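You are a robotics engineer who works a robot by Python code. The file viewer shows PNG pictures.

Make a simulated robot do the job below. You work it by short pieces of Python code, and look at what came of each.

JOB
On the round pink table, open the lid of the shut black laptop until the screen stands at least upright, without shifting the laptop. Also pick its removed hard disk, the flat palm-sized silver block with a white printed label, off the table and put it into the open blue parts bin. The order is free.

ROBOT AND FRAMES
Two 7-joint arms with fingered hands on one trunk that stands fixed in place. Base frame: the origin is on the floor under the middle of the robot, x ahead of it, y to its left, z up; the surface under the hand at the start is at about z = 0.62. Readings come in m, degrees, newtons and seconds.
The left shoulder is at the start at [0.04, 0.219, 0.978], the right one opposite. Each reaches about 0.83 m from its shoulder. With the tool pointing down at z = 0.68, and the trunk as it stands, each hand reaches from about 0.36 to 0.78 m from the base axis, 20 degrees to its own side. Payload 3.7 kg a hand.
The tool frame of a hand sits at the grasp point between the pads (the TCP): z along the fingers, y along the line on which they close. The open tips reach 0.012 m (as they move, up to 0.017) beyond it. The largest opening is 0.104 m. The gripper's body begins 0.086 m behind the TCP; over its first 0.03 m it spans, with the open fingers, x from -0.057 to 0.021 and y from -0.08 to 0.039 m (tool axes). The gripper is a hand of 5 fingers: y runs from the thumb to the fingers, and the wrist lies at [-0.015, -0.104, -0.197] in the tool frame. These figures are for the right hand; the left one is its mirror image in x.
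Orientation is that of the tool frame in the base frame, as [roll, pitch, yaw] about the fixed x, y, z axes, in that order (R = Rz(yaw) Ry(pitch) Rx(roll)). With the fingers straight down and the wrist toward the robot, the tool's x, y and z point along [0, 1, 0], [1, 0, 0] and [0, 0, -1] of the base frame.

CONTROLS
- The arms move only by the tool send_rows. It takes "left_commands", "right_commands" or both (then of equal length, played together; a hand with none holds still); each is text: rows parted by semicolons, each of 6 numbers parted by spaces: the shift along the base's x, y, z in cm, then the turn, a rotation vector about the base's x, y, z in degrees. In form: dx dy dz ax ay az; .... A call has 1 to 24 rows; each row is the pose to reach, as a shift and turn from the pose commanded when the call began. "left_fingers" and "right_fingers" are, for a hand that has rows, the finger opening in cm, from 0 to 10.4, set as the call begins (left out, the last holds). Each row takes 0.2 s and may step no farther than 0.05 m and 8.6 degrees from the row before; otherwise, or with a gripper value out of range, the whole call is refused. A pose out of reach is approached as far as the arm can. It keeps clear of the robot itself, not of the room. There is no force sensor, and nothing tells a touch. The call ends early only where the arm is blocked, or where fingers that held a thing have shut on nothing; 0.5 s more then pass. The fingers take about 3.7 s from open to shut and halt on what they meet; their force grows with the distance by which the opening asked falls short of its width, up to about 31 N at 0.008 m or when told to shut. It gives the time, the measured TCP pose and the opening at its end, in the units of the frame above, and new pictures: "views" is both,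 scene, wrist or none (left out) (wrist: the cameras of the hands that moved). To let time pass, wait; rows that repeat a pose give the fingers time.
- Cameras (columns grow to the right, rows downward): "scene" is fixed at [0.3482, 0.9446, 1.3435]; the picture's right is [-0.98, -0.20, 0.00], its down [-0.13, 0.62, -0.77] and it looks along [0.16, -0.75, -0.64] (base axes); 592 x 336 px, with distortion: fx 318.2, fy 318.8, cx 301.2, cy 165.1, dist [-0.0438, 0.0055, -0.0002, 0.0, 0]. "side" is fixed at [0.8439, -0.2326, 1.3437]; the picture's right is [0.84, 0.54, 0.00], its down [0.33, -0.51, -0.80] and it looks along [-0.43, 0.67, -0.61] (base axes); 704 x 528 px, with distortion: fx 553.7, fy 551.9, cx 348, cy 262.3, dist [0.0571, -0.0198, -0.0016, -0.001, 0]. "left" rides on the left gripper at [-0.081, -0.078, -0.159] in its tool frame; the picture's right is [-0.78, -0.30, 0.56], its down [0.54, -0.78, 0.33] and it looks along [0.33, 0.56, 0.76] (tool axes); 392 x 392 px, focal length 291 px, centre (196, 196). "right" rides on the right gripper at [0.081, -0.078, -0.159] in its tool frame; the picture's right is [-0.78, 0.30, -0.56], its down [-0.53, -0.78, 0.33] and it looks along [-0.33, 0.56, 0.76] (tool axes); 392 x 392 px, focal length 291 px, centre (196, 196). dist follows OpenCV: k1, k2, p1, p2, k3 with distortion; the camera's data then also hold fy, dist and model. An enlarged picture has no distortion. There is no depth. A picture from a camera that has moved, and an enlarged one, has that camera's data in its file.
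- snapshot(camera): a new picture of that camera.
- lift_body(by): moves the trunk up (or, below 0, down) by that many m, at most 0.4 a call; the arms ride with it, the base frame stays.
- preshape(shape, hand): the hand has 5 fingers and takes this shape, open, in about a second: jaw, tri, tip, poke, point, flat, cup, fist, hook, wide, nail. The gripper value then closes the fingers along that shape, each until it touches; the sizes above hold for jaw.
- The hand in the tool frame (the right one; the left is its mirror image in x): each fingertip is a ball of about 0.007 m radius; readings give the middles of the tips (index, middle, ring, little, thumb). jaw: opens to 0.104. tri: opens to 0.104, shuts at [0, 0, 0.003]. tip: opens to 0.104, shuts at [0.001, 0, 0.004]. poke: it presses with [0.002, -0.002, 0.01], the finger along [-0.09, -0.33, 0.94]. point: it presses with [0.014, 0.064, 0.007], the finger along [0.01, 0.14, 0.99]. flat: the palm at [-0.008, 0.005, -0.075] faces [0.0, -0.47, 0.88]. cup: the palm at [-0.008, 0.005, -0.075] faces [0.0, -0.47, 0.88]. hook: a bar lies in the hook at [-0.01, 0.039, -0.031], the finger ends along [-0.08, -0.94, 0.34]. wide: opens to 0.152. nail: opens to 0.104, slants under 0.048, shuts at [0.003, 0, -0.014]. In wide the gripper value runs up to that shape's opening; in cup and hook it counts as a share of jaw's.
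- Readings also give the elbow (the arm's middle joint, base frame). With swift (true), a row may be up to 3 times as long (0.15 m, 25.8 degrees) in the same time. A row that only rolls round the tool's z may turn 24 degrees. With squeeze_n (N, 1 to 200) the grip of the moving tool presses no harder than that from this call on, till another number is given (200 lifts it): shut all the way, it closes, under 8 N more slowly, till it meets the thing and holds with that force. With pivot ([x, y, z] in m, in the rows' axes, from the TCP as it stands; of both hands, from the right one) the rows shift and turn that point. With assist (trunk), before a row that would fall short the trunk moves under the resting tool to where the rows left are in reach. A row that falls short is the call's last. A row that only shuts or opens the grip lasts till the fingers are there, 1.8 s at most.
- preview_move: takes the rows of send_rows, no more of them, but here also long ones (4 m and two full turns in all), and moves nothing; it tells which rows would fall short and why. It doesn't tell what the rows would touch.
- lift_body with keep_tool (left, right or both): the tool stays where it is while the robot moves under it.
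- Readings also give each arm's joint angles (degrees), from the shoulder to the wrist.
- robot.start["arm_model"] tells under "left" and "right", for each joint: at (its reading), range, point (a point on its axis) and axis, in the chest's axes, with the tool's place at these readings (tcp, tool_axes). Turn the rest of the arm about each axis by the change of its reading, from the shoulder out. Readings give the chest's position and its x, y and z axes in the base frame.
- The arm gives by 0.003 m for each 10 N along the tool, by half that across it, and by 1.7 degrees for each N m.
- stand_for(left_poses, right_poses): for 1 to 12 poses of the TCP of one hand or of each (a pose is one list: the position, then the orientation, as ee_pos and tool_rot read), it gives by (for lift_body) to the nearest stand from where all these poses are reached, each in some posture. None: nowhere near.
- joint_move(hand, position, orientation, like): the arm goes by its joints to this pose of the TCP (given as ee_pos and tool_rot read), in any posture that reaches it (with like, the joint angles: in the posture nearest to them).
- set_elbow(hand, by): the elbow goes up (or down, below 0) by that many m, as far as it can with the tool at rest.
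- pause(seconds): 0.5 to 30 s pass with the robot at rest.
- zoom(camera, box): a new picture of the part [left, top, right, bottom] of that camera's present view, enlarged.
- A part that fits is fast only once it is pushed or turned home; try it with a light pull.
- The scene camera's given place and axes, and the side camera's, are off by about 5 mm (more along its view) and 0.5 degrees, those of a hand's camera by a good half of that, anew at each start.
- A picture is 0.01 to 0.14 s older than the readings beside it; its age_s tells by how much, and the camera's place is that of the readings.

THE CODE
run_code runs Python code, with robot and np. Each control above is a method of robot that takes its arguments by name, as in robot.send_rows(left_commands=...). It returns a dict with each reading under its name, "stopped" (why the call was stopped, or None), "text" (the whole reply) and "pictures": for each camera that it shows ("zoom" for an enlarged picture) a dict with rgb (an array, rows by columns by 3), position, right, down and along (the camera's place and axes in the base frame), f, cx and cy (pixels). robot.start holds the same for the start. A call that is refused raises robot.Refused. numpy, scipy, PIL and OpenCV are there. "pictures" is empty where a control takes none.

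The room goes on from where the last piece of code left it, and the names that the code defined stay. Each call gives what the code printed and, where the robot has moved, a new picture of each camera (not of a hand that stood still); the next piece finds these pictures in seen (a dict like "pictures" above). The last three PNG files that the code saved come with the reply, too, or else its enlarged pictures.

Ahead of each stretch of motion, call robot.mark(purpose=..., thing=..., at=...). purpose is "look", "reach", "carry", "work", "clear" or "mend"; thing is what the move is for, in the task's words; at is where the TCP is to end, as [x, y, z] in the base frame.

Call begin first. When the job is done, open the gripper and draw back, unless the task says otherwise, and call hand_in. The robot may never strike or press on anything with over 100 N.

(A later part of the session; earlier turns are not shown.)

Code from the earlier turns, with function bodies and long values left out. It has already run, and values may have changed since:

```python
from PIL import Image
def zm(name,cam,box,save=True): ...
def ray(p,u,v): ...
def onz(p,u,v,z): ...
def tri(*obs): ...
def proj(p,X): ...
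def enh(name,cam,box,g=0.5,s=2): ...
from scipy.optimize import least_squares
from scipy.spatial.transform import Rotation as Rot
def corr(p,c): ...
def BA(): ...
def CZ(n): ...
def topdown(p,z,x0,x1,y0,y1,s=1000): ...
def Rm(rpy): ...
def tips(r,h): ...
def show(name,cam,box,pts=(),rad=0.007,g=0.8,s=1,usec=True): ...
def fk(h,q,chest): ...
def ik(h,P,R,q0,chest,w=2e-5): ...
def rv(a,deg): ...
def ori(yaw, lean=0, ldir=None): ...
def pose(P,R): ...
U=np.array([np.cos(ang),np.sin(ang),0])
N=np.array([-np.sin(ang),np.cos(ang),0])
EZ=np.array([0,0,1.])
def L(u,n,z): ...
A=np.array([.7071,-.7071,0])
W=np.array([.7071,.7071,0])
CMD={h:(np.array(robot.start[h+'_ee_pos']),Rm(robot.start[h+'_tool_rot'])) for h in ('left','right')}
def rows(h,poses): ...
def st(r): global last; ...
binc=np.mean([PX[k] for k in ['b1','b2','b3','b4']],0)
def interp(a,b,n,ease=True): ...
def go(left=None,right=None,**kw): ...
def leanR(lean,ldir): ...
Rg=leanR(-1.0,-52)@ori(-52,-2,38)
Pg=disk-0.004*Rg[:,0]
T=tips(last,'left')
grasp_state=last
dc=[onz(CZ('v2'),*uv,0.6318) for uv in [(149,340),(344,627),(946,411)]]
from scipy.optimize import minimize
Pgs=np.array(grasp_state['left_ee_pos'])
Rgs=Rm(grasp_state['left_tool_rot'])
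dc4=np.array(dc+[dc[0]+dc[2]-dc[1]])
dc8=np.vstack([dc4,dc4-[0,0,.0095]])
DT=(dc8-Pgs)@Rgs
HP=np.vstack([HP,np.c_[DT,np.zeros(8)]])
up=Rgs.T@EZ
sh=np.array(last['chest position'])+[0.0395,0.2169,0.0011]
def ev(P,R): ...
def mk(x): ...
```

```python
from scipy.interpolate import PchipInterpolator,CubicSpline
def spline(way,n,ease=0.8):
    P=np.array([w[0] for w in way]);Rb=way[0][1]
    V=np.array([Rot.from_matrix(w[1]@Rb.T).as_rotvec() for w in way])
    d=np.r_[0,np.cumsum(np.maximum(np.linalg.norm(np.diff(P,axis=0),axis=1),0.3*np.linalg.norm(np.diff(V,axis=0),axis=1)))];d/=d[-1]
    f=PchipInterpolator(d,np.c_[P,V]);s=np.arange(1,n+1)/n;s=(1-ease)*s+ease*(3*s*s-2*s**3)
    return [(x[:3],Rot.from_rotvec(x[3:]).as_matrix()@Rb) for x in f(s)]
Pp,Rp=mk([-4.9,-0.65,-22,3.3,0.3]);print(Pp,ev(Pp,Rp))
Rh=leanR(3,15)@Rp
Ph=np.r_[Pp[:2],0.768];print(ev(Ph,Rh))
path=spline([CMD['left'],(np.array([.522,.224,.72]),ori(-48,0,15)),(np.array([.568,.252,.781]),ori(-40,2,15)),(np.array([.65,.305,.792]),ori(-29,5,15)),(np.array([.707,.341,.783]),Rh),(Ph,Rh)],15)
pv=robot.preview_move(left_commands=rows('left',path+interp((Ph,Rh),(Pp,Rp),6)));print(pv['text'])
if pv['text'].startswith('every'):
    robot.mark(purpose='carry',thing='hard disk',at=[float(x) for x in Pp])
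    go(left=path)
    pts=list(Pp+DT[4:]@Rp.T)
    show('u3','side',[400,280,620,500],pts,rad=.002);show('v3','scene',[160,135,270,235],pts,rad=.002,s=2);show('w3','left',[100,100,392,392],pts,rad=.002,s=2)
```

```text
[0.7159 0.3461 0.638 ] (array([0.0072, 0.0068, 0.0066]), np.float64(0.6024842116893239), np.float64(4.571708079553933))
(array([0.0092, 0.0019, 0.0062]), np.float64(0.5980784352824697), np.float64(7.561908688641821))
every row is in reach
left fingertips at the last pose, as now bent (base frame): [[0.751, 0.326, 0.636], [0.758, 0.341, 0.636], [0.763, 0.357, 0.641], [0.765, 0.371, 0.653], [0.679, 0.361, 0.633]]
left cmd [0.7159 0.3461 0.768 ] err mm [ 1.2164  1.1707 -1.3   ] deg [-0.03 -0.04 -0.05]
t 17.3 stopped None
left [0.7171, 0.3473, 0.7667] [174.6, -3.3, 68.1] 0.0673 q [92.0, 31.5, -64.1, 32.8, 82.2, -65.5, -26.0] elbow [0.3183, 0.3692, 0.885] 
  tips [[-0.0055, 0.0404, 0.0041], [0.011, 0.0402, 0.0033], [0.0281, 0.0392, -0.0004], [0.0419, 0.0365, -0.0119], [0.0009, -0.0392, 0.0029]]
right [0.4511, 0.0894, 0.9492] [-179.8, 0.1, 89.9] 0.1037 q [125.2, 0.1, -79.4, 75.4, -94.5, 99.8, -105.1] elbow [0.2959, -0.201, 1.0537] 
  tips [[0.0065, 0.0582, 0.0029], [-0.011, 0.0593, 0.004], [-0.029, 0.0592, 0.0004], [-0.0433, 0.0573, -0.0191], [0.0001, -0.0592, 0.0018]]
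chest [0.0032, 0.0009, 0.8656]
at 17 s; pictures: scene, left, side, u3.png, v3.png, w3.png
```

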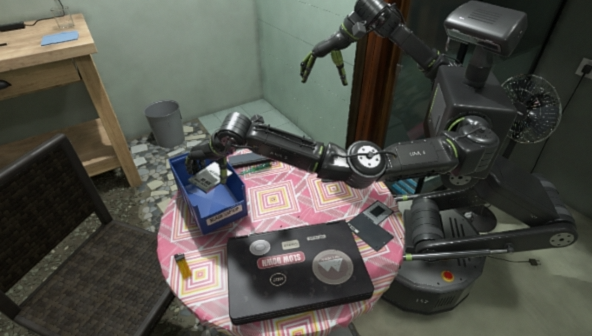

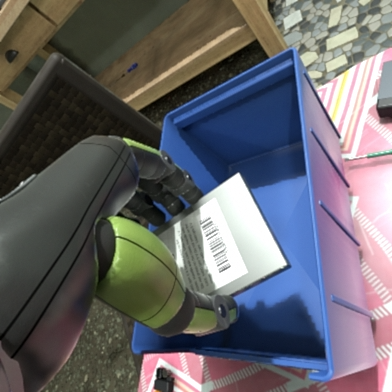

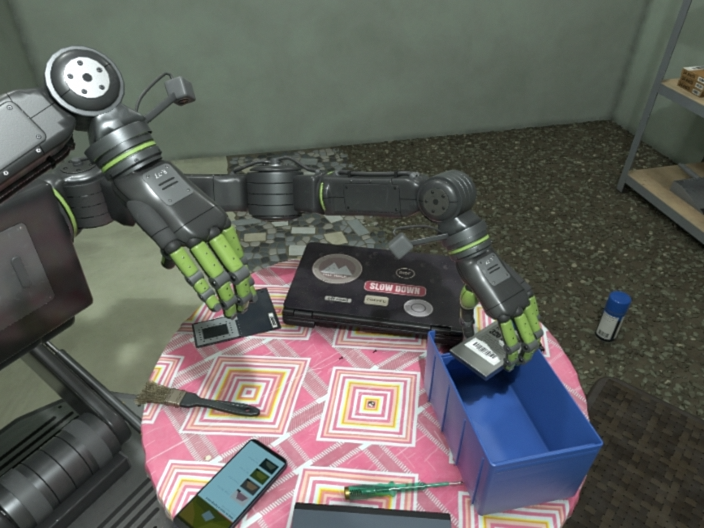

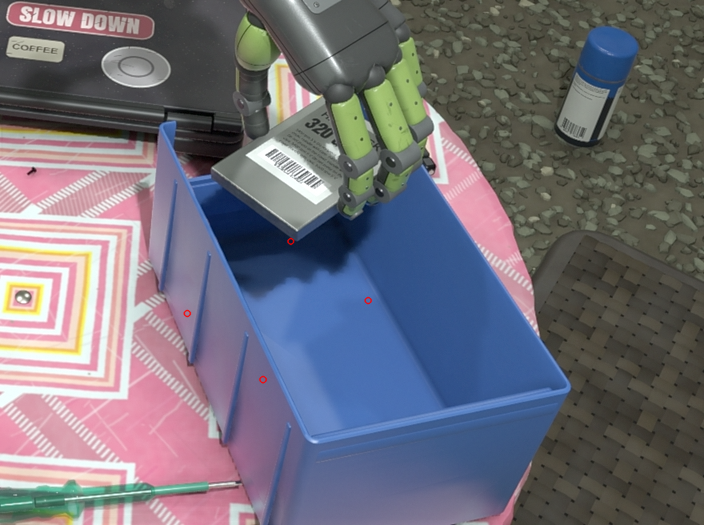

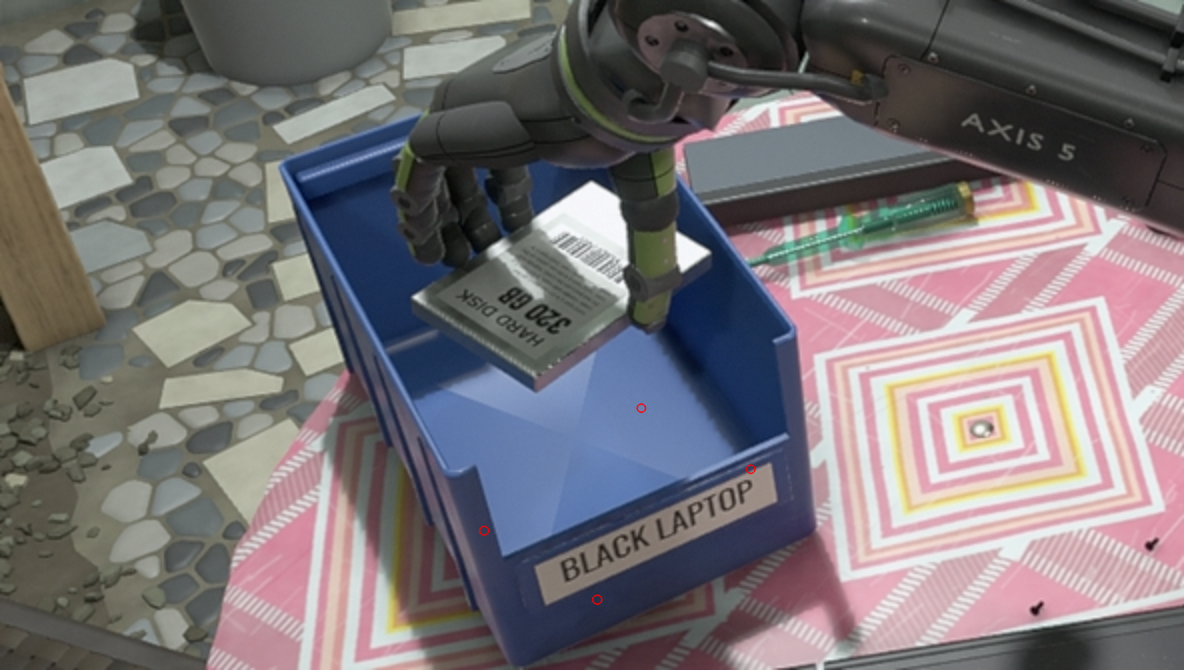

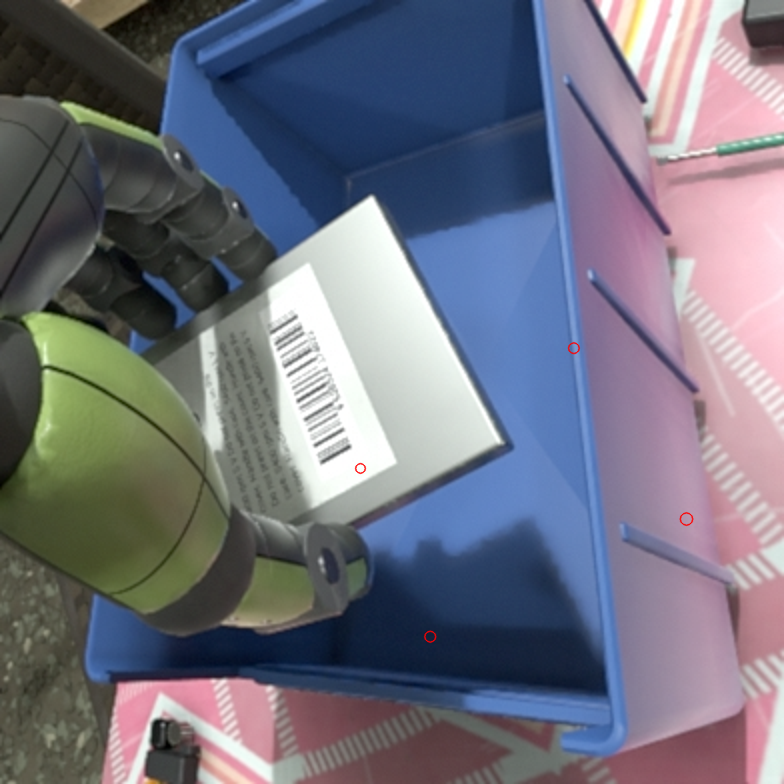

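```python
def bw(X):X=X-binc;return np.array([X@A,X@W,X[2]+binc[2]])
for o in [[('u3',212,166),('v3',711,254),('w3',503,445)],[('u3',296,231),('v3',590,180),('w3',373,196)],[('u3',161,125),('v3',795,330),('w3',622,748)]]:
    X,e=tri(*[(CZ(n),u,v) for n,u,v in o]);print(bw(X),e)
print([bw(x) for x in Ph+DT@Rh.T])
for uv in [(604,722),(604,700),(400,690),(400,675),(260,672),(260,662)]:print('front',bw(onz(CZ('w3'),*uv,0.693)))
for uv in [(606,650),(620,650),(570,350),(581,350)]:print('side',bw(onz(CZ('w3'),*uv,0.747)))
print('floor',[bw(x) if i==0 else x for i,x in enumerate(tri((CZ('w3'),348,180),(CZ('k'),235,183),(CZ('l'),173,141)))])
print([bw(x) for x in Pp+DT[4:]@Rp.T])
```

```text
[-0.0641 -0.0589  0.7594] [0.0003, 0.0006, 0.0006]
[-0.0002 -0.0327  0.7669] [0.001, 0.0009, 0.0012]
[-0.1152 -0.0724  0.7481] [0.0008, 0.0005, 0.001]
[array([-0.0386,  0.0552,  0.7755]), array([-0.0997,  0.0275,  0.7686]), array([-0.0602, -0.0619,  0.7603]), array([ 0.0009, -0.0342,  0.7672]), array([-0.038 ,  0.0563,  0.7661]), array([-0.0992,  0.0286,  0.7592]), array([-0.0597, -0.0608,  0.7509]), array([ 0.0015, -0.0331,  0.7578])]
front [-0.1158 -0.0511  0.693 ]
front [-0.1111 -0.0517  0.693 ]
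front [-0.114   0.0041  0.693 ]
front [-0.1103  0.0041  0.693 ]
front [-0.1135  0.0549  0.693 ]
front [-0.1107  0.0552  0.693 ]
side [-0.1004 -0.0703  0.747 ]
side [-0.1003 -0.0728  0.747 ]
side [-0.0419 -0.0698  0.747 ]
side [-0.0423 -0.0721  0.747 ]
floor [array([0.1109, 0.0688, 0.6258]), [0.0019, 0.0005, 0.0017]]
[array([-0.0381,  0.0562,  0.633 ]), array([-0.0994,  0.0282,  0.629 ]), array([-0.0601, -0.0615,  0.6237]), array([ 0.0012, -0.0336,  0.6277])]
at 17 s; pictures: none, as the robot has not moved
```

```python
sh=np.array(last['chest position'])+[0.0395,0.2169,0.0011]
Pp,Rp=mk([-4.35,-0.85,-22,2.8,-0.3]);Pp[2]=0.638;print(Pp,ev(Pp,Rp),[bw(x) for x in Pp+DT[4:]@Rp.T])
path=spline([CMD['left'],(np.r_[Pp[:2],0.715],leanR(1.3,15)@Rp),(Pp+[0,0,.006],Rp)],7)+[(Pp+[0,0,.002],Rp),(Pp,Rp)]
pv=robot.preview_move(left_commands=rows('left',path));print(pv['text'])
if pv['text'].startswith('every'):
    robot.mark(purpose='carry',thing='hard disk',at=[float(x) for x in Pp])
    go(left=path)
    show('u3','side',[400,280,620,500]);show('v3','scene',[160,145,270,245],s=2);show('w3','left',[100,100,392,392],s=2)
```

```text
[0.7184 0.3408 0.638 ] (array([0.0086, 0.0048, 0.0121]), np.float64(0.6030520231020517), np.float64(3.9091604750628113)) [array([-0.0326,  0.0541,  0.6322]), array([-0.0939,  0.0261,  0.6284]), array([-0.0546, -0.0636,  0.6244]), array([ 0.0067, -0.0357,  0.6282])]
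every row is in reach
left fingertips at the last pose, as now bent (base frame): [[0.753, 0.32, 0.636], [0.76, 0.336, 0.636], [0.766, 0.352, 0.64], [0.768, 0.366, 0.652], [0.682, 0.357, 0.633]]
left cmd [0.7184 0.3408 0.638 ] err mm [-0.0584 -0.926   0.1   ] deg [ 0.09 -0.13 -0.01]
t 19.5 stopped None
left [0.7183, 0.3399, 0.6381] [177.2, -0.9, 68.0] 0.0663 q [81.2, 28.6, -65.5, 26.8, 87.2, -56.3, -31.6] elbow [0.3259, 0.3546, 0.8313] 
  tips [[-0.0055, 0.0404, 0.0041], [0.011, 0.0402, 0.0033], [0.0281, 0.0392, -0.0004], [0.0419, 0.0365, -0.0119], [-0.0004, -0.0401, 0.0022]]
right [0.4509, 0.0893, 0.9493] [-179.8, 0.1, 89.9] 0.1037 q [125.3, 0.0, -79.4, 75.2, -94.4, 99.8, -105.3] elbow [0.2959, -0.201, 1.0537] 
  tips [[0.0065, 0.0582, 0.0029], [-0.011, 0.0593, 0.004], [-0.029, 0.0592, 0.0004], [-0.0433, 0.0573, -0.0191], [0.0001, -0.0592, 0.0018]]
chest [0.0022, 0.001, 0.866]
at 19 s; pictures: scene, left, side, u3.png, v3.png, w3.png
```

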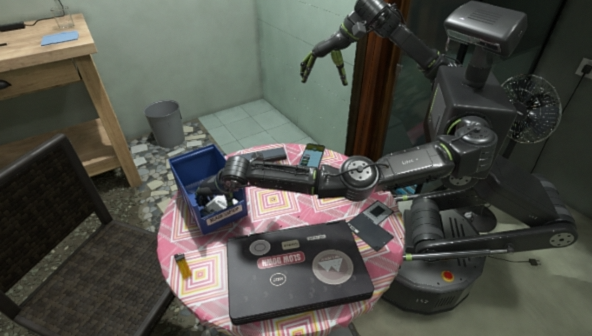

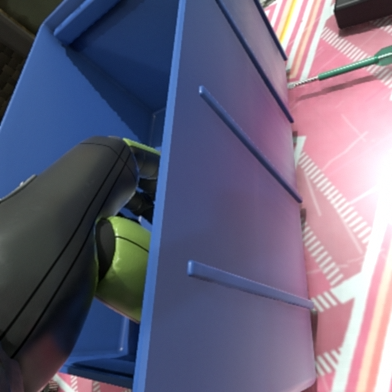

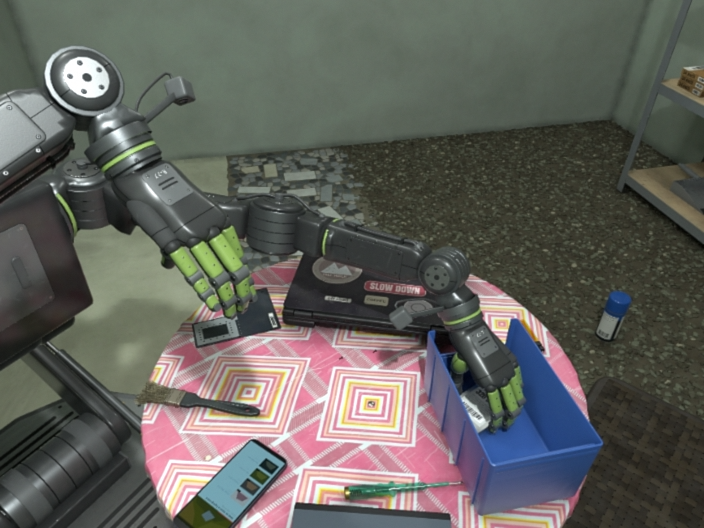

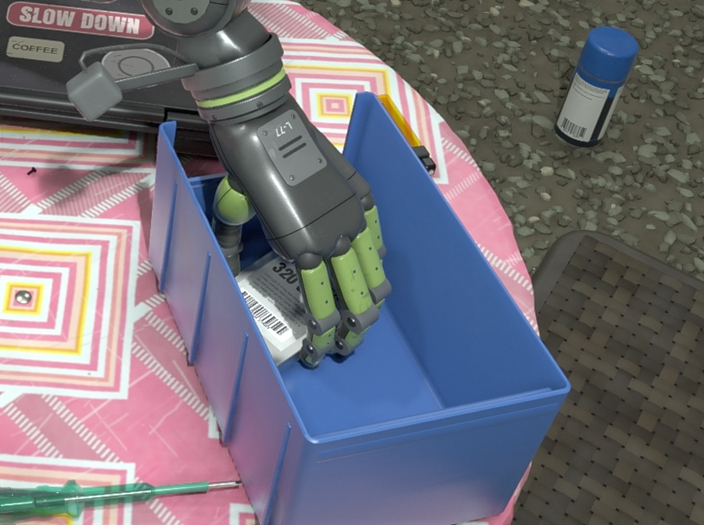

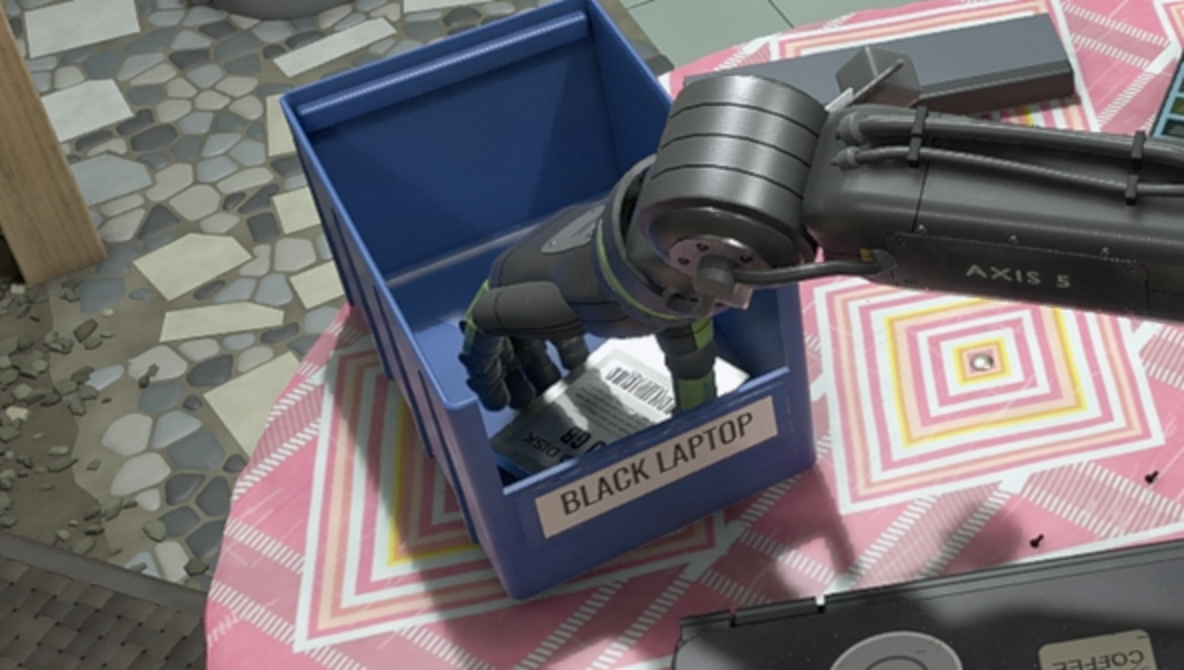

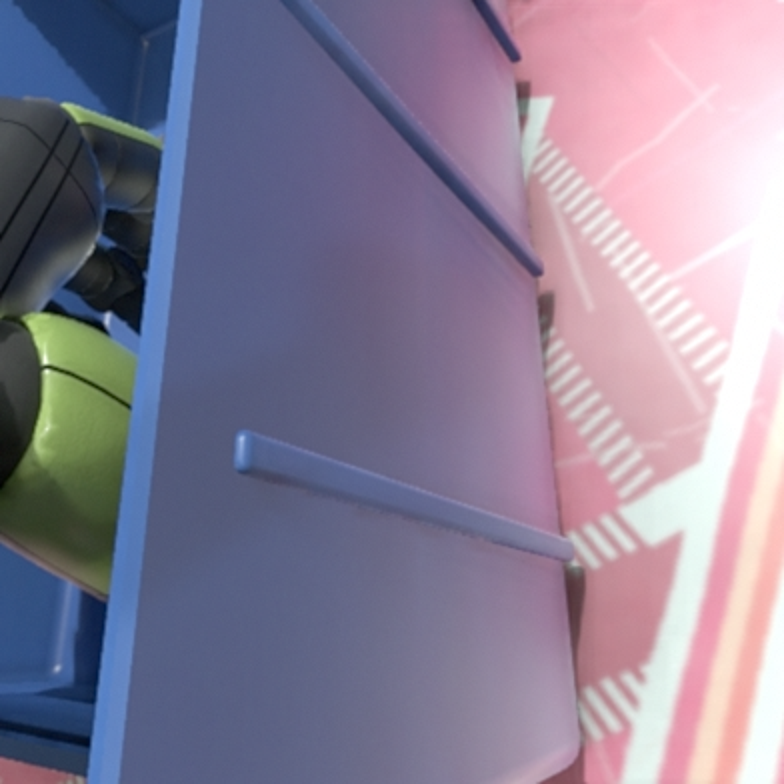

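```python
Pu=np.r_[Pp[:2]+[-0.004,0.004],0.775];Ru=leanR(4,15)@Rp
robot.mark(purpose='clear',thing='hard disk',at=[float(x) for x in Pu])
path=[(Pp,Rp),(Pp+[0,0,.002],Rp)]+spline([(Pp+[0,0,.002],Rp),(np.r_[Pp[:2],0.715],leanR(1.3,15)@Rp),(Pu,Ru)],6)
go(left=path,left_fingers=7.9,squeeze_n=200)
show('u3','side',[400,280,620,500]);show('v3','scene',[160,145,270,245],s=2)
def un(X):return np.array([X@U,X@N,X[2]])
zl=0.6612
for n,pts in {'m':[(342,10),(350,290),(600,385),(1180,260)],'n':[(742,3),(828,210),(700,372),(5,518)],'g':[(357,52),(241,355),(400,39),(700,67)],'h':[(2,19),(400,56),(424,80),(423,370)]}.items():
    for u,v in pts:print(n,(u,v),un(onz(CZ(n),u,v,zl-0.002)))
show('hg','scene',[220,225,268,252],s=2,g=0.5)
```

```text
left cmd [0.7144 0.3448 0.775 ] err mm [ 0.0416  1.474  -1.    ] deg [ 0.21 -0.08 -0.02]
t 22.2 stopped None
left [0.7144, 0.3463, 0.774] [174.1, -3.4, 68.1] 0.0816 q [92.4, 32.0, -64.0, 34.1, 82.0, -65.8, -25.0] elbow [0.3178, 0.3716, 0.8852] 
  tips [[-0.0059, 0.0463, 0.0039], [0.0109, 0.0461, 0.0042], [0.0278, 0.0468, -0.0001], [0.0425, 0.0478, -0.015], [0.0006, -0.0479, 0.0029]]
right [0.4511, 0.0894, 0.9491] [-179.8, 0.1, 89.9] 0.1037 q [125.3, 0.0, -79.4, 75.2, -94.5, 99.8, -105.3] elbow [0.2959, -0.201, 1.0537] 
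  tips [[0.0065, 0.0582, 0.0029], [-0.011, 0.0593, 0.004], [-0.029, 0.0592, 0.0004], [-0.0433, 0.0573, -0.0191], [0.0001, -0.0592, 0.0018]]
chest [0.0022, 0.0011, 0.866]
m (342, 10) [0.7766 0.3533 0.6592]
m (350, 290) [0.7767 0.3799 0.6592]
m (600, 385) [0.7551 0.3931 0.6592]
m (1180, 260) [0.7029 0.3926 0.6592]
n (742, 3) [0.4437 0.3593 0.6592]
n (828, 210) [0.4437 0.3817 0.6592]
n (700, 372) [0.4619 0.3947 0.6592]
n (5, 518) [0.5306 0.3949 0.6592]
g (357, 52) [0.4424 0.3828 0.6592]
g (241, 355) [0.4423 0.1944 0.6592]
g (400, 39) [0.4578 0.3946 0.6592]
g (700, 67) [0.5818 0.3955 0.6592]
h (2, 19) [0.5921 0.3928 0.6592]
h (400, 56) [0.7668 0.3941 0.6592]
h (424, 80) [0.777  0.3783 0.6592]
h (423, 370) [0.7755 0.1954 0.6592]
at 22 s; pictures: scene, left, side, u3.png, v3.png, hg.png
```

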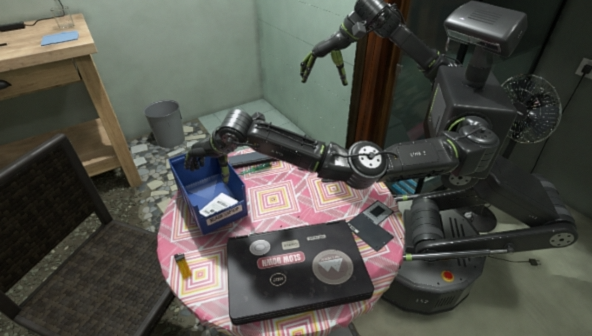

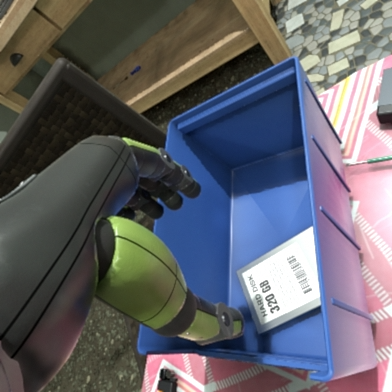

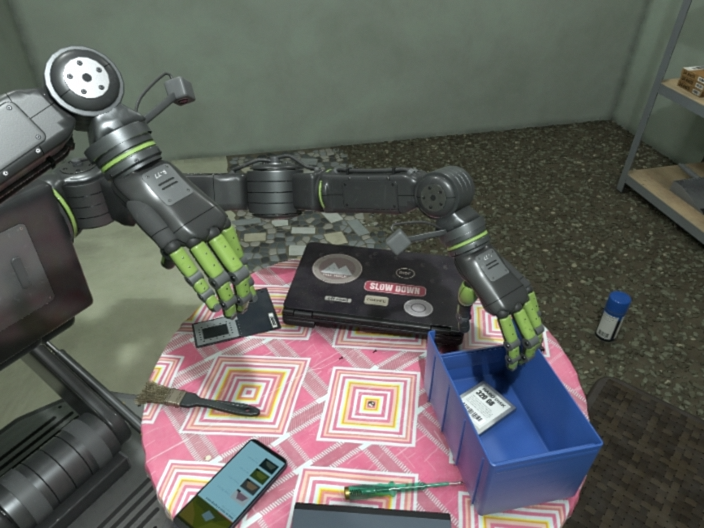

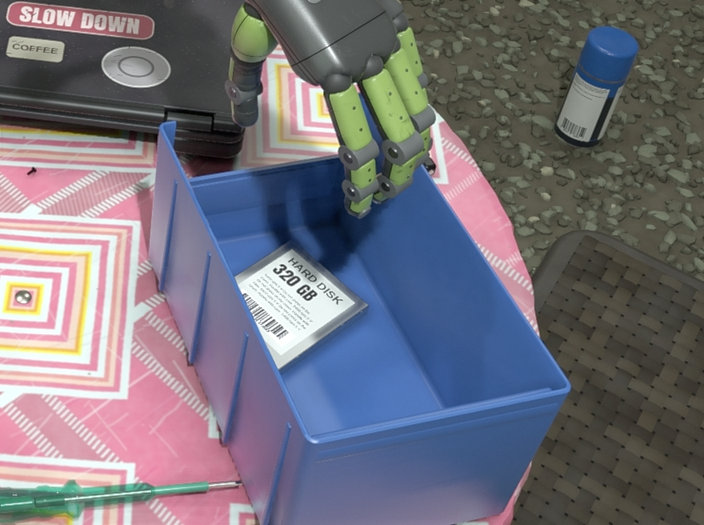

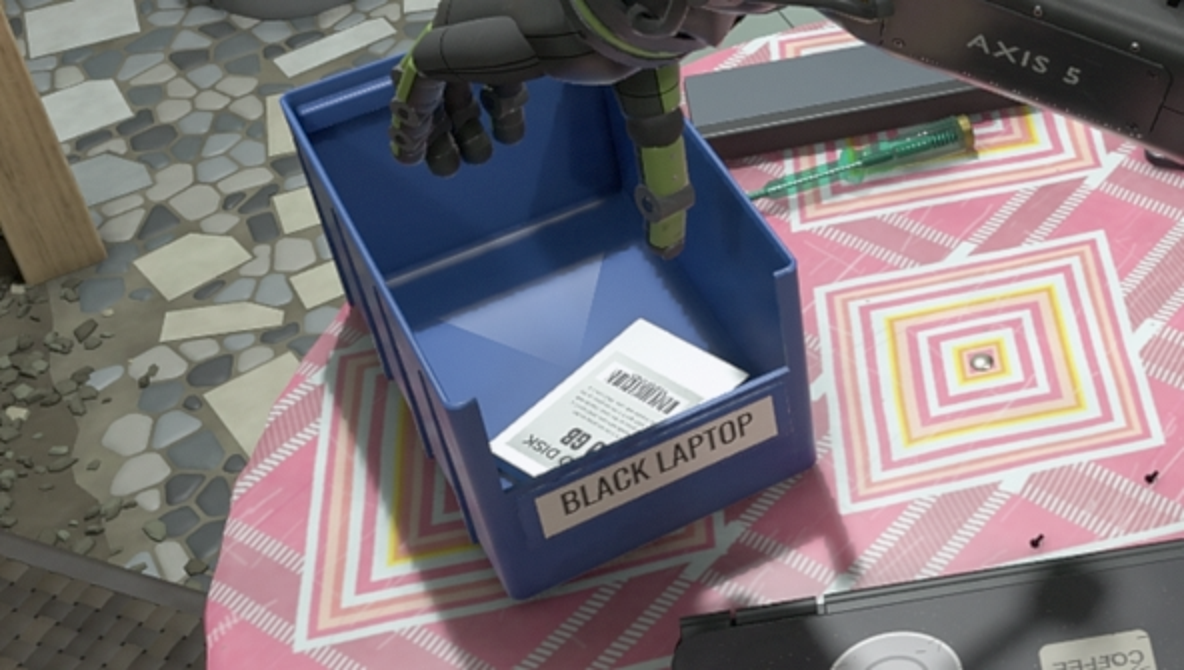

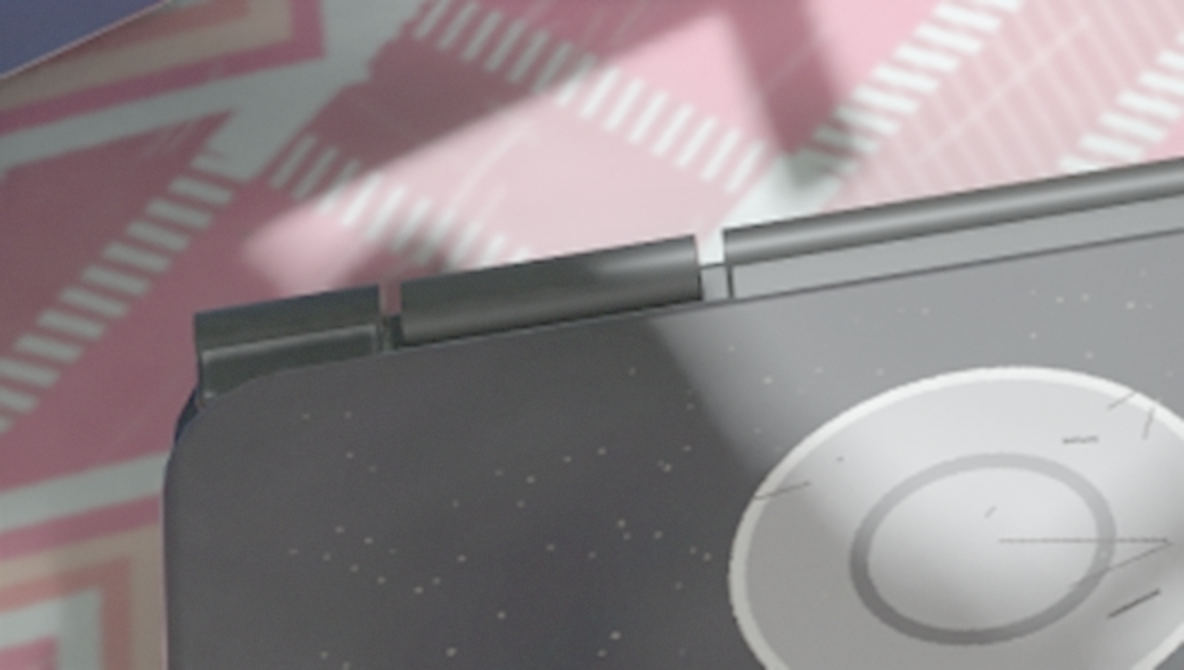

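```python
def line2(n,u,v):
    o,d=ray(CZ(n),u,v);o=un(o)[1:];d=un(d)[1:];d/=np.linalg.norm(d);return o,d
def onn(n,u,v,nn):
    o,d=ray(CZ(n),u,v);return un(o+d*(nn-o@N)/(d@N))
ls=[line2('o',400,223),line2('o',400,301),line2('hg',550,257),line2('h',310,386),line2('h',310,420)]
def rs(x):return [abs((x[0]-o[0])*d[1]-(x[1]-o[1])*d[0])-x[2] for o,d in ls]
s=least_squares(rs,[0.175,0.655,0.006],x_scale=.001);print('barrel',s.x,s.fun)
for uv in [(400,352),(400,440),(650,378)]:print(uv,[onn('o',*uv,nn) for nn in (0.167,0.169,0.171)])
for n,pts in {'n':[(400,415),(400,440),(400,462),(400,518),(400,594)],'m':[(800,315),(800,345),(800,371),(800,425),(800,507)]}.items():
    for uv in pts:print(n,uv,onn(n,*uv,0.3945))
TB=np.array([-0.0005,-0.058,0.0003])  # thumb ball in the left tool frame, open
RL=ori(-45,52)
def thumbpose(u,n,z,R=None):
    R=RL if R is None else R
    return (L(u,n,z)-R@TB,R)
uL=0.56
wayL=[CMD['left'],(np.array([.66,.42,.795]),ori(-25,14,0)),(np.array([.52,.55,.785]),ori(-35,32,-28)),thumbpose(uL+.005,0.428,0.695),thumbpose(uL,0.418,0.657)]
pathL=spline(wayL,18)
print(robot.preview_move(left_commands=rows('left',pathL+[thumbpose(uL,.175+.226*np.cos(t),.655+.226*np.sin(t)) for t in np.radians([0,25,50,75,100])]))['text'])
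IB=np.array([0.006,0.008,0.001])
for hd,ln in [(85,35),(75,35),(65,35),(55,35),(75,42)]:
    RR=ori(hd,ln);PR=L(0.55,0.145,0.645)-RR@IB
    pathR=spline([CMD['right'],(np.array([.45,.2,.86]),ori(hd*.5,ln*.5,hd)),(PR+[0.005,-.02,.05],RR),(PR,RR)],20)
    print(hd,ln,np.linalg.norm(PR+RR@np.array([-.015,-.104,-.197])-[.04,-.219,.867]),robot.preview_move(left_commands=rows('left',pathL+[pathL[-1]]*6),right_commands=rows('right',[CMD['right']]*4+pathR))['text'])
```

```text
barrel [0.1741 0.6555 0.0057] [-0.0008 -0.0003 -0.      0.0008  0.0003]
(400, 352) [array([0.4836, 0.167 , 0.6455]), array([0.4831, 0.169 , 0.6436]), array([0.4826, 0.171 , 0.6416])]
(400, 440) [array([0.4829, 0.167 , 0.6292]), array([0.4823, 0.169 , 0.6272]), array([0.4818, 0.171 , 0.6252])]
(650, 378) [array([0.5176, 0.167 , 0.646 ]), array([0.5172, 0.169 , 0.6441]), array([0.5167, 0.171 , 0.6421])]
n (400, 415) [0.4921 0.3945 0.6624]
n (400, 440) [0.4915 0.3945 0.6576]
n (400, 462) [0.491  0.3945 0.6533]
n (400, 518) [0.4897 0.3945 0.6423]
n (400, 594) [0.4878 0.3945 0.627 ]
m (800, 315) [0.7365 0.3945 0.6672]
m (800, 345) [0.7371 0.3945 0.6618]
m (800, 371) [0.7376 0.3945 0.657 ]
m (800, 425) [0.7387 0.3945 0.6469]
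m (800, 507) [0.7403 0.3945 0.6312]
every row is in reach
left fingertips at the last pose, as now bent (base frame): [[0.503, 0.297, 0.957], [0.515, 0.308, 0.958], [0.525, 0.323, 0.96], [0.528, 0.341, 0.97], [0.466, 0.342, 0.883]]
85 35 0.5624245907798293 right hand would fall short: row 18, 19, 20, 21, 22, 23, 24 (row 18: joint 7 at its end (1 is at the shoulder); short by 0.019 m and 4.0 degrees; another posture of the arm reaches the last pose; with assist the robot looks for a place from which the rows are in reach)
left fingertips at the last pose, as now bent (base frame): [[0.39, 0.556, 0.736], [0.403, 0.567, 0.737], [0.413, 0.581, 0.74], [0.415, 0.6, 0.75], [0.353, 0.601, 0.663]]
right fingertips at the last pose, as now bent (base frame): [[0.449, 0.394, 0.673], [0.466, 0.393, 0.672], [0.483, 0.39, 0.676], [0.497, 0.376, 0.69], [0.447, 0.297, 0.606]]
75 35 0.5386351075546447 every row is in reach
left fingertips at the last pose, as now bent (base frame): [[0.39, 0.556, 0.736], [0.403, 0.567, 0.737], [0.413, 0.581, 0.74], [0.415, 0.6, 0.75], [0.353, 0.601, 0.663]]
right fingertips at the last pose, as now bent (base frame): [[0.456, 0.392, 0.673], [0.473, 0.389, 0.672], [0.489, 0.383, 0.676], [0.5, 0.367, 0.69], [0.437, 0.298, 0.606]]
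65 35 0.521363042421072 every row is in reach
left fingertips at the last pose, as now bent (base frame): [[0.39, 0.556, 0.736], [0.403, 0.567, 0.737], [0.413, 0.581, 0.74], [0.415, 0.6, 0.75], [0.353, 0.601, 0.663]]
right fingertips at the last pose, as now bent (base frame): [[0.463, 0.39, 0.673], [0.479, 0.384, 0.672], [0.494, 0.375, 0.676], [0.502, 0.357, 0.69], [0.428, 0.3, 0.606]]
55 35 0.5118130901178237 right hand would fall short: row 21, 22, 23, 24 (row 21: joint 5 at its end (1 is at the shoulder); short by 0.019 m and 0.0 degrees; another posture of the arm reaches the last pose; with assist the robot looks for a place from which the rows are in reach)
left fingertips at the last pose, as now bent (base frame): [[0.39, 0.556, 0.736], [0.403, 0.567, 0.737], [0.413, 0.581, 0.74], [0.415, 0.6, 0.75], [0.353, 0.601, 0.663]]
right fingertips at the last pose, as now bent (base frame): [[0.47, 0.386, 0.673], [0.484, 0.377, 0.672], [0.497, 0.366, 0.676], [0.502, 0.347, 0.69], [0.419, 0.304, 0.606]]
75 42 0.5365498971888848 every row is in reach
left fingertips at the last pose, as now bent (base frame): [[0.39, 0.556, 0.736], [0.403, 0.567, 0.737], [0.413, 0.581, 0.74], [0.415, 0.6, 0.75], [0.353, 0.601, 0.663]]
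right fingertips at the last pose, as now bent (base frame): [[0.455, 0.389, 0.678], [0.472, 0.386, 0.678], [0.488, 0.379, 0.681], [0.499, 0.361, 0.693], [0.439, 0.303, 0.6]]
at 22 s; pictures: scene, side
```

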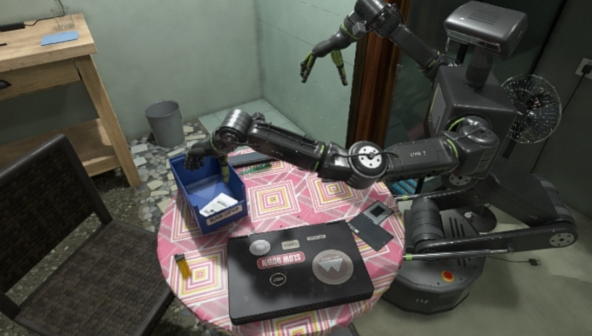

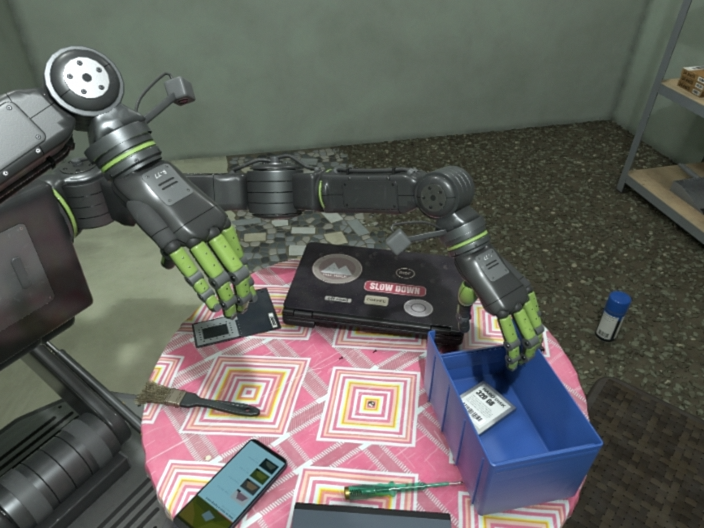

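```python
RR=ori(72,36);PR=L(0.55,0.148,0.647)-RR@IB
pathR=spline([CMD['right'],(np.array([.45,.2,.86]),ori(36,18,72)),(PR+[0.005,-.02,.05],RR),(PR,RR)],20)
ch=np.array(last['chest position'])
for h,pa in (('right',pathR),('left',pathL)):
    q=np.array(last[h+'_joint angles'])
    for i,(P,R) in enumerate(pa):
        q,e=ik(h,P,R,q,ch)
        if i%4==1 or i==len(pa)-1:print(h,i,q.round(0),round(e,4),fk(h,q,ch)[2][3],un(P+R@TB))
pl=pathL+[pathL[-1]]*6;pr=[CMD['right']]*4+pathR
pv=robot.preview_move(left_commands=rows('left',pl),right_commands=rows('right',pr));print(pv['text'])
if pv['text'].startswith('every'):
    robot.mark(purpose='reach',thing='lid of the black laptop',at=[float(x) for x in thumbpose(uL,0.400,0.657)[0]])
    go(left=pl,right=pr,left_fingers=10.4,right_fingers=0.0)
    TL=tips(last,'left');TR=tips(last,'right');print([un(x) for x in TL],[un(x) for x in TR])
    show('u3','left',[150,250,320,392],TL,s=2,g=.6);show('v3','scene',[280,255,380,315],TL,s=2,g=.6);show('w3','right',[80,150,260,330],TR,s=2,g=.6)
```

```text
right 1 [ 124.    0.  -79.   77.  -95.   97. -106.] 0.0 [ 0.3032 -0.2023  1.0458] [ 0.3983 -0.0688  0.9434]
right 5 [ 116.    2.  -78.   86. -102.   82. -109.] 0.0 [ 0.3242 -0.2149  1.0115] [ 0.4134 -0.0414  0.9043]
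right 9 [ 104.    2.  -81.   91. -116.   59. -117.] 0.0 [ 0.3493 -0.2123  0.9454] [0.4459 0.0029 0.8261]
right 13 [  88.   -3.  -91.   83. -133.   25. -134.] 0.0 [ 0.3569 -0.1826  0.853 ] [0.4992 0.0584 0.7105]
right 17 [  77.  -11.  -94.   69. -141.   14. -139.] 0.0 [ 0.3409 -0.1401  0.7954] [0.5188 0.0962 0.6279]
right 19 [  74.  -13.  -94.   67. -143.   13. -139.] 0.0 [ 0.3348 -0.1319  0.7809] [0.5192 0.1034 0.6088]
left 1 [ 91.  38. -63.  42.  83. -66. -24.] 0.0 [0.3024 0.3993 0.8796] [0.7488 0.096  0.7742]
left 5 [ 82.  59. -56.  60.  93. -63. -33.] 0.0 [0.2213 0.4798 0.8549] [0.7261 0.2017 0.7784]
left 9 [ 60.  79. -42.  59. 134. -65. -68.] 0.0 [0.1146 0.5263 0.8428] [0.6741 0.3353 0.7553]
left 13 [-10.  77.  23.  48. 159. -91. -89.] 0.0 [0.049  0.5286 0.8006] [0.5734 0.4224 0.7095]
left 17 [-10.  71.  22.  47. 158. -92. -95.] 0.0 [0.0436 0.5211 0.7719] [0.56  0.418 0.657]
every row is in reach
left fingertips at the last pose, as now bent (base frame): [[0.39, 0.556, 0.736], [0.403, 0.567, 0.737], [0.413, 0.581, 0.74], [0.415, 0.6, 0.75], [0.353, 0.601, 0.663]]
right fingertips at the last pose, as now bent (base frame): [[0.457, 0.394, 0.675], [0.474, 0.39, 0.675], [0.489, 0.383, 0.678], [0.499, 0.366, 0.693], [0.433, 0.302, 0.607]]
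left cmd [0.3723 0.5819 0.7029] err mm [ 1.3875 -2.2017 -0.3893] deg [-0.21 -0.07  0.1 ]
right cmd [0.4489 0.3465 0.6431] err mm [-0.3929  0.6316 -0.6067] deg [0.03 0.1  0.1 ]
t 29.1 stopped None
left [0.3737, 0.5797, 0.7025] [127.8, 0.1, 45.1] 0.0967 q [-2.0, 63.9, 33.4, 49.6, 139.8, -95.1, -86.2] elbow [0.0535, 0.5076, 0.7378] 
  tips [[-0.0055, 0.0584, 0.0032], [0.0111, 0.059, 0.0041], [0.0286, 0.0595, 0.0014], [0.0433, 0.0578, -0.0188], [0.0001, -0.0599, 0.0018]]
right [0.4485, 0.3471, 0.6425] [144.0, -0.1, 162.1] 0.0 q [74.3, -12.0, -94.5, 67.1, -142.6, 12.7, -139.3] elbow [0.3331, -0.1349, 0.7811] 
  tips [[0.0067, 0.0035, 0.0039], [-0.0104, 0.0022, 0.0036], [-0.0273, 0.0039, 0.0], [-0.0427, 0.0059, -0.0121], [-0.0011, -0.005, 0.0019]]
chest [0.0008, 0.0027, 0.8657]
[array([0.5829, 0.345 , 0.7467]), array([0.5988, 0.3501, 0.7466]), array([0.6144, 0.3582, 0.7486]), array([0.6218, 0.3795, 0.7596]), array([0.5609, 0.4154, 0.6541])] [array([0.5481, 0.1477, 0.6414]), array([0.5601, 0.1355, 0.6409]), array([0.5723, 0.1238, 0.6447]), array([0.5802, 0.1095, 0.6557]), array([0.5486, 0.1366, 0.638 ])]
at 30 s; pictures: scene, right, left, side, u3.png, v3.png, w3.png
```

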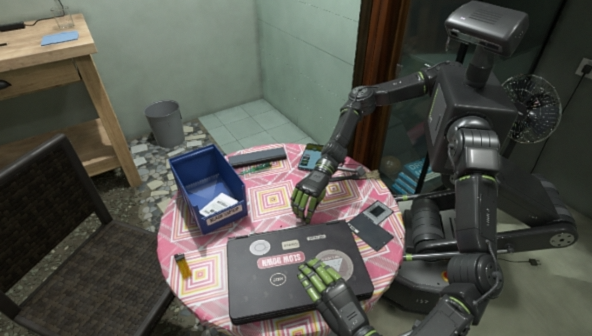

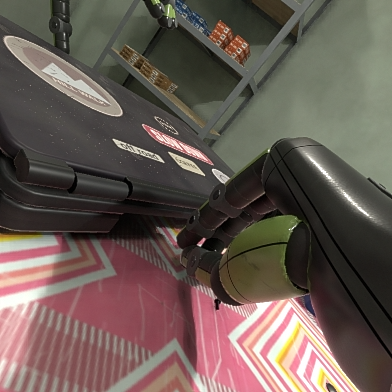

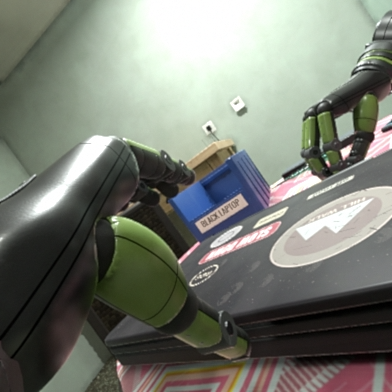

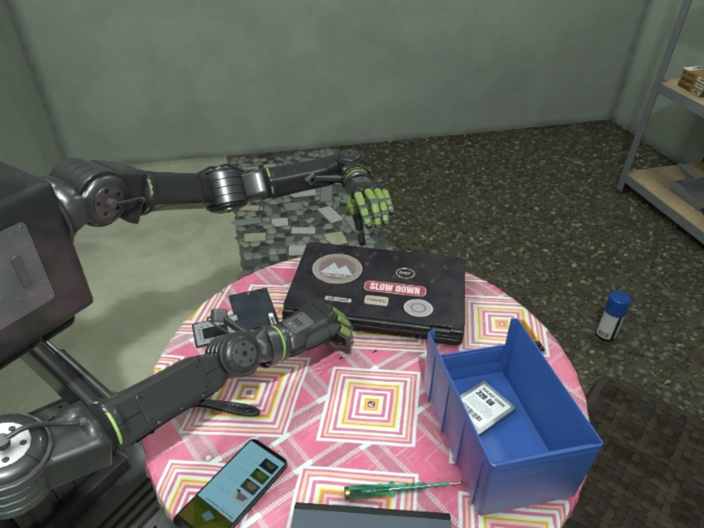

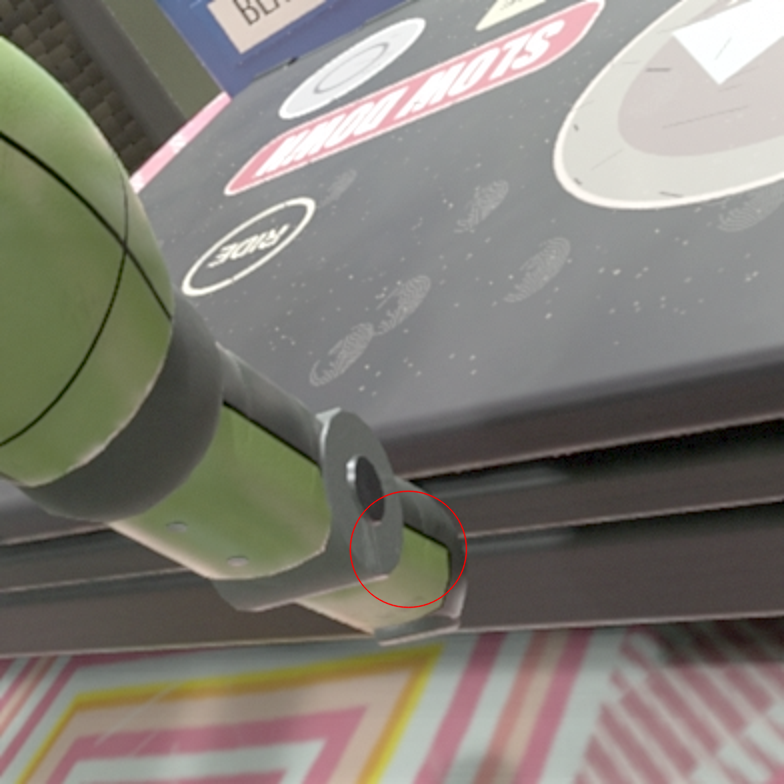

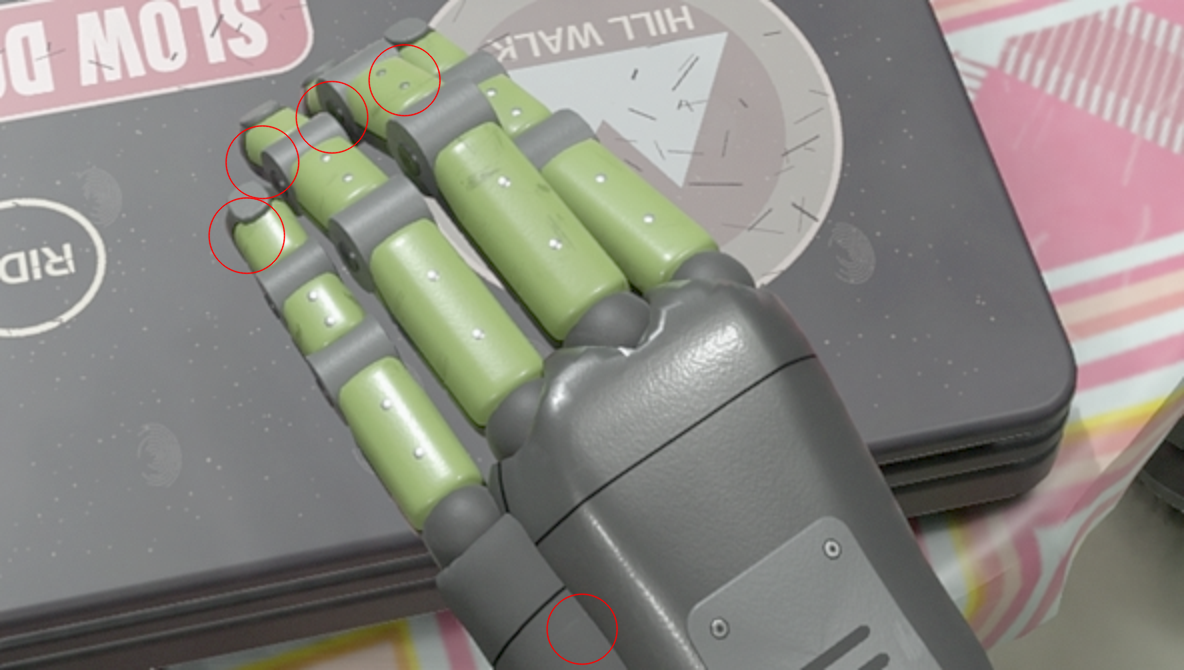

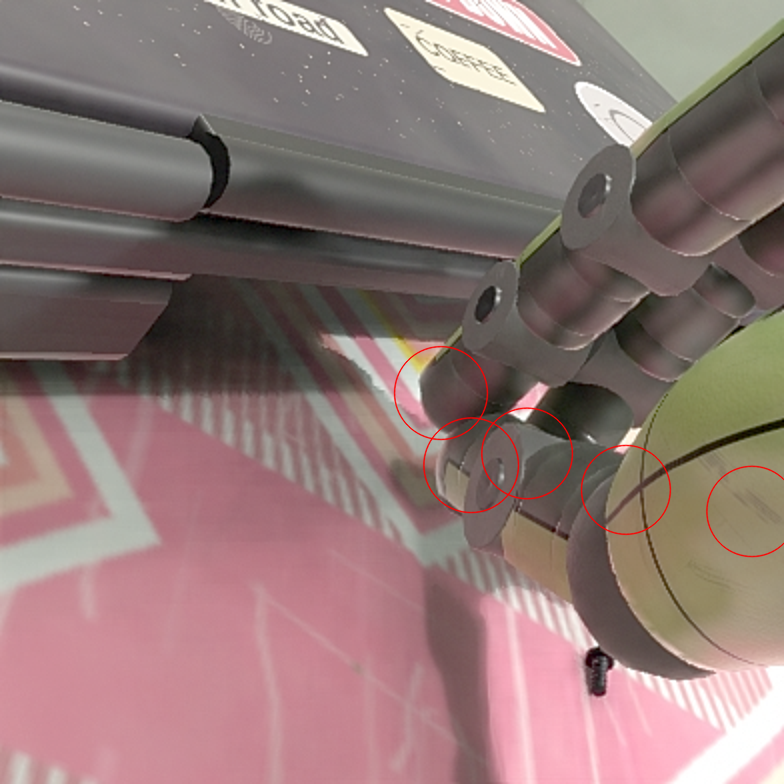

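```python
def multi(name,specs,g=.6):
    ims=[]
    for n,cam,box,pts in specs:
        show(n,cam,box,pts,g=g,s=2 if cam!='side' else 1);im=Image.open(n+'.png');ims.append(im)
    Wd=sum(i.width for i in ims);H=max(i.height for i in ims);o=Image.new('RGB',(Wd,H));x=0
    for i in ims:o.paste(i,(x,0));x+=i.width
    import os
    for s_ in specs:os.remove(s_[0]+'.png')
    o.save(name+'.png');print([i.size for i in ims])
multi('M1',[('ta','right',[30,5,95,70],TL),('tb','side',[342,220,386,253],TL)])
multi('M2',[('tc','left',[290,125,360,195],TR),('td','left',[205,300,285,380],TL)])
show('te','scene',[275,198,335,232],TR,s=2,g=.6)
```

```text
[(784, 784), (704, 525)]
[(784, 784), (784, 784)]
at 35 s; pictures: M1.png, M2.png, te.png
```

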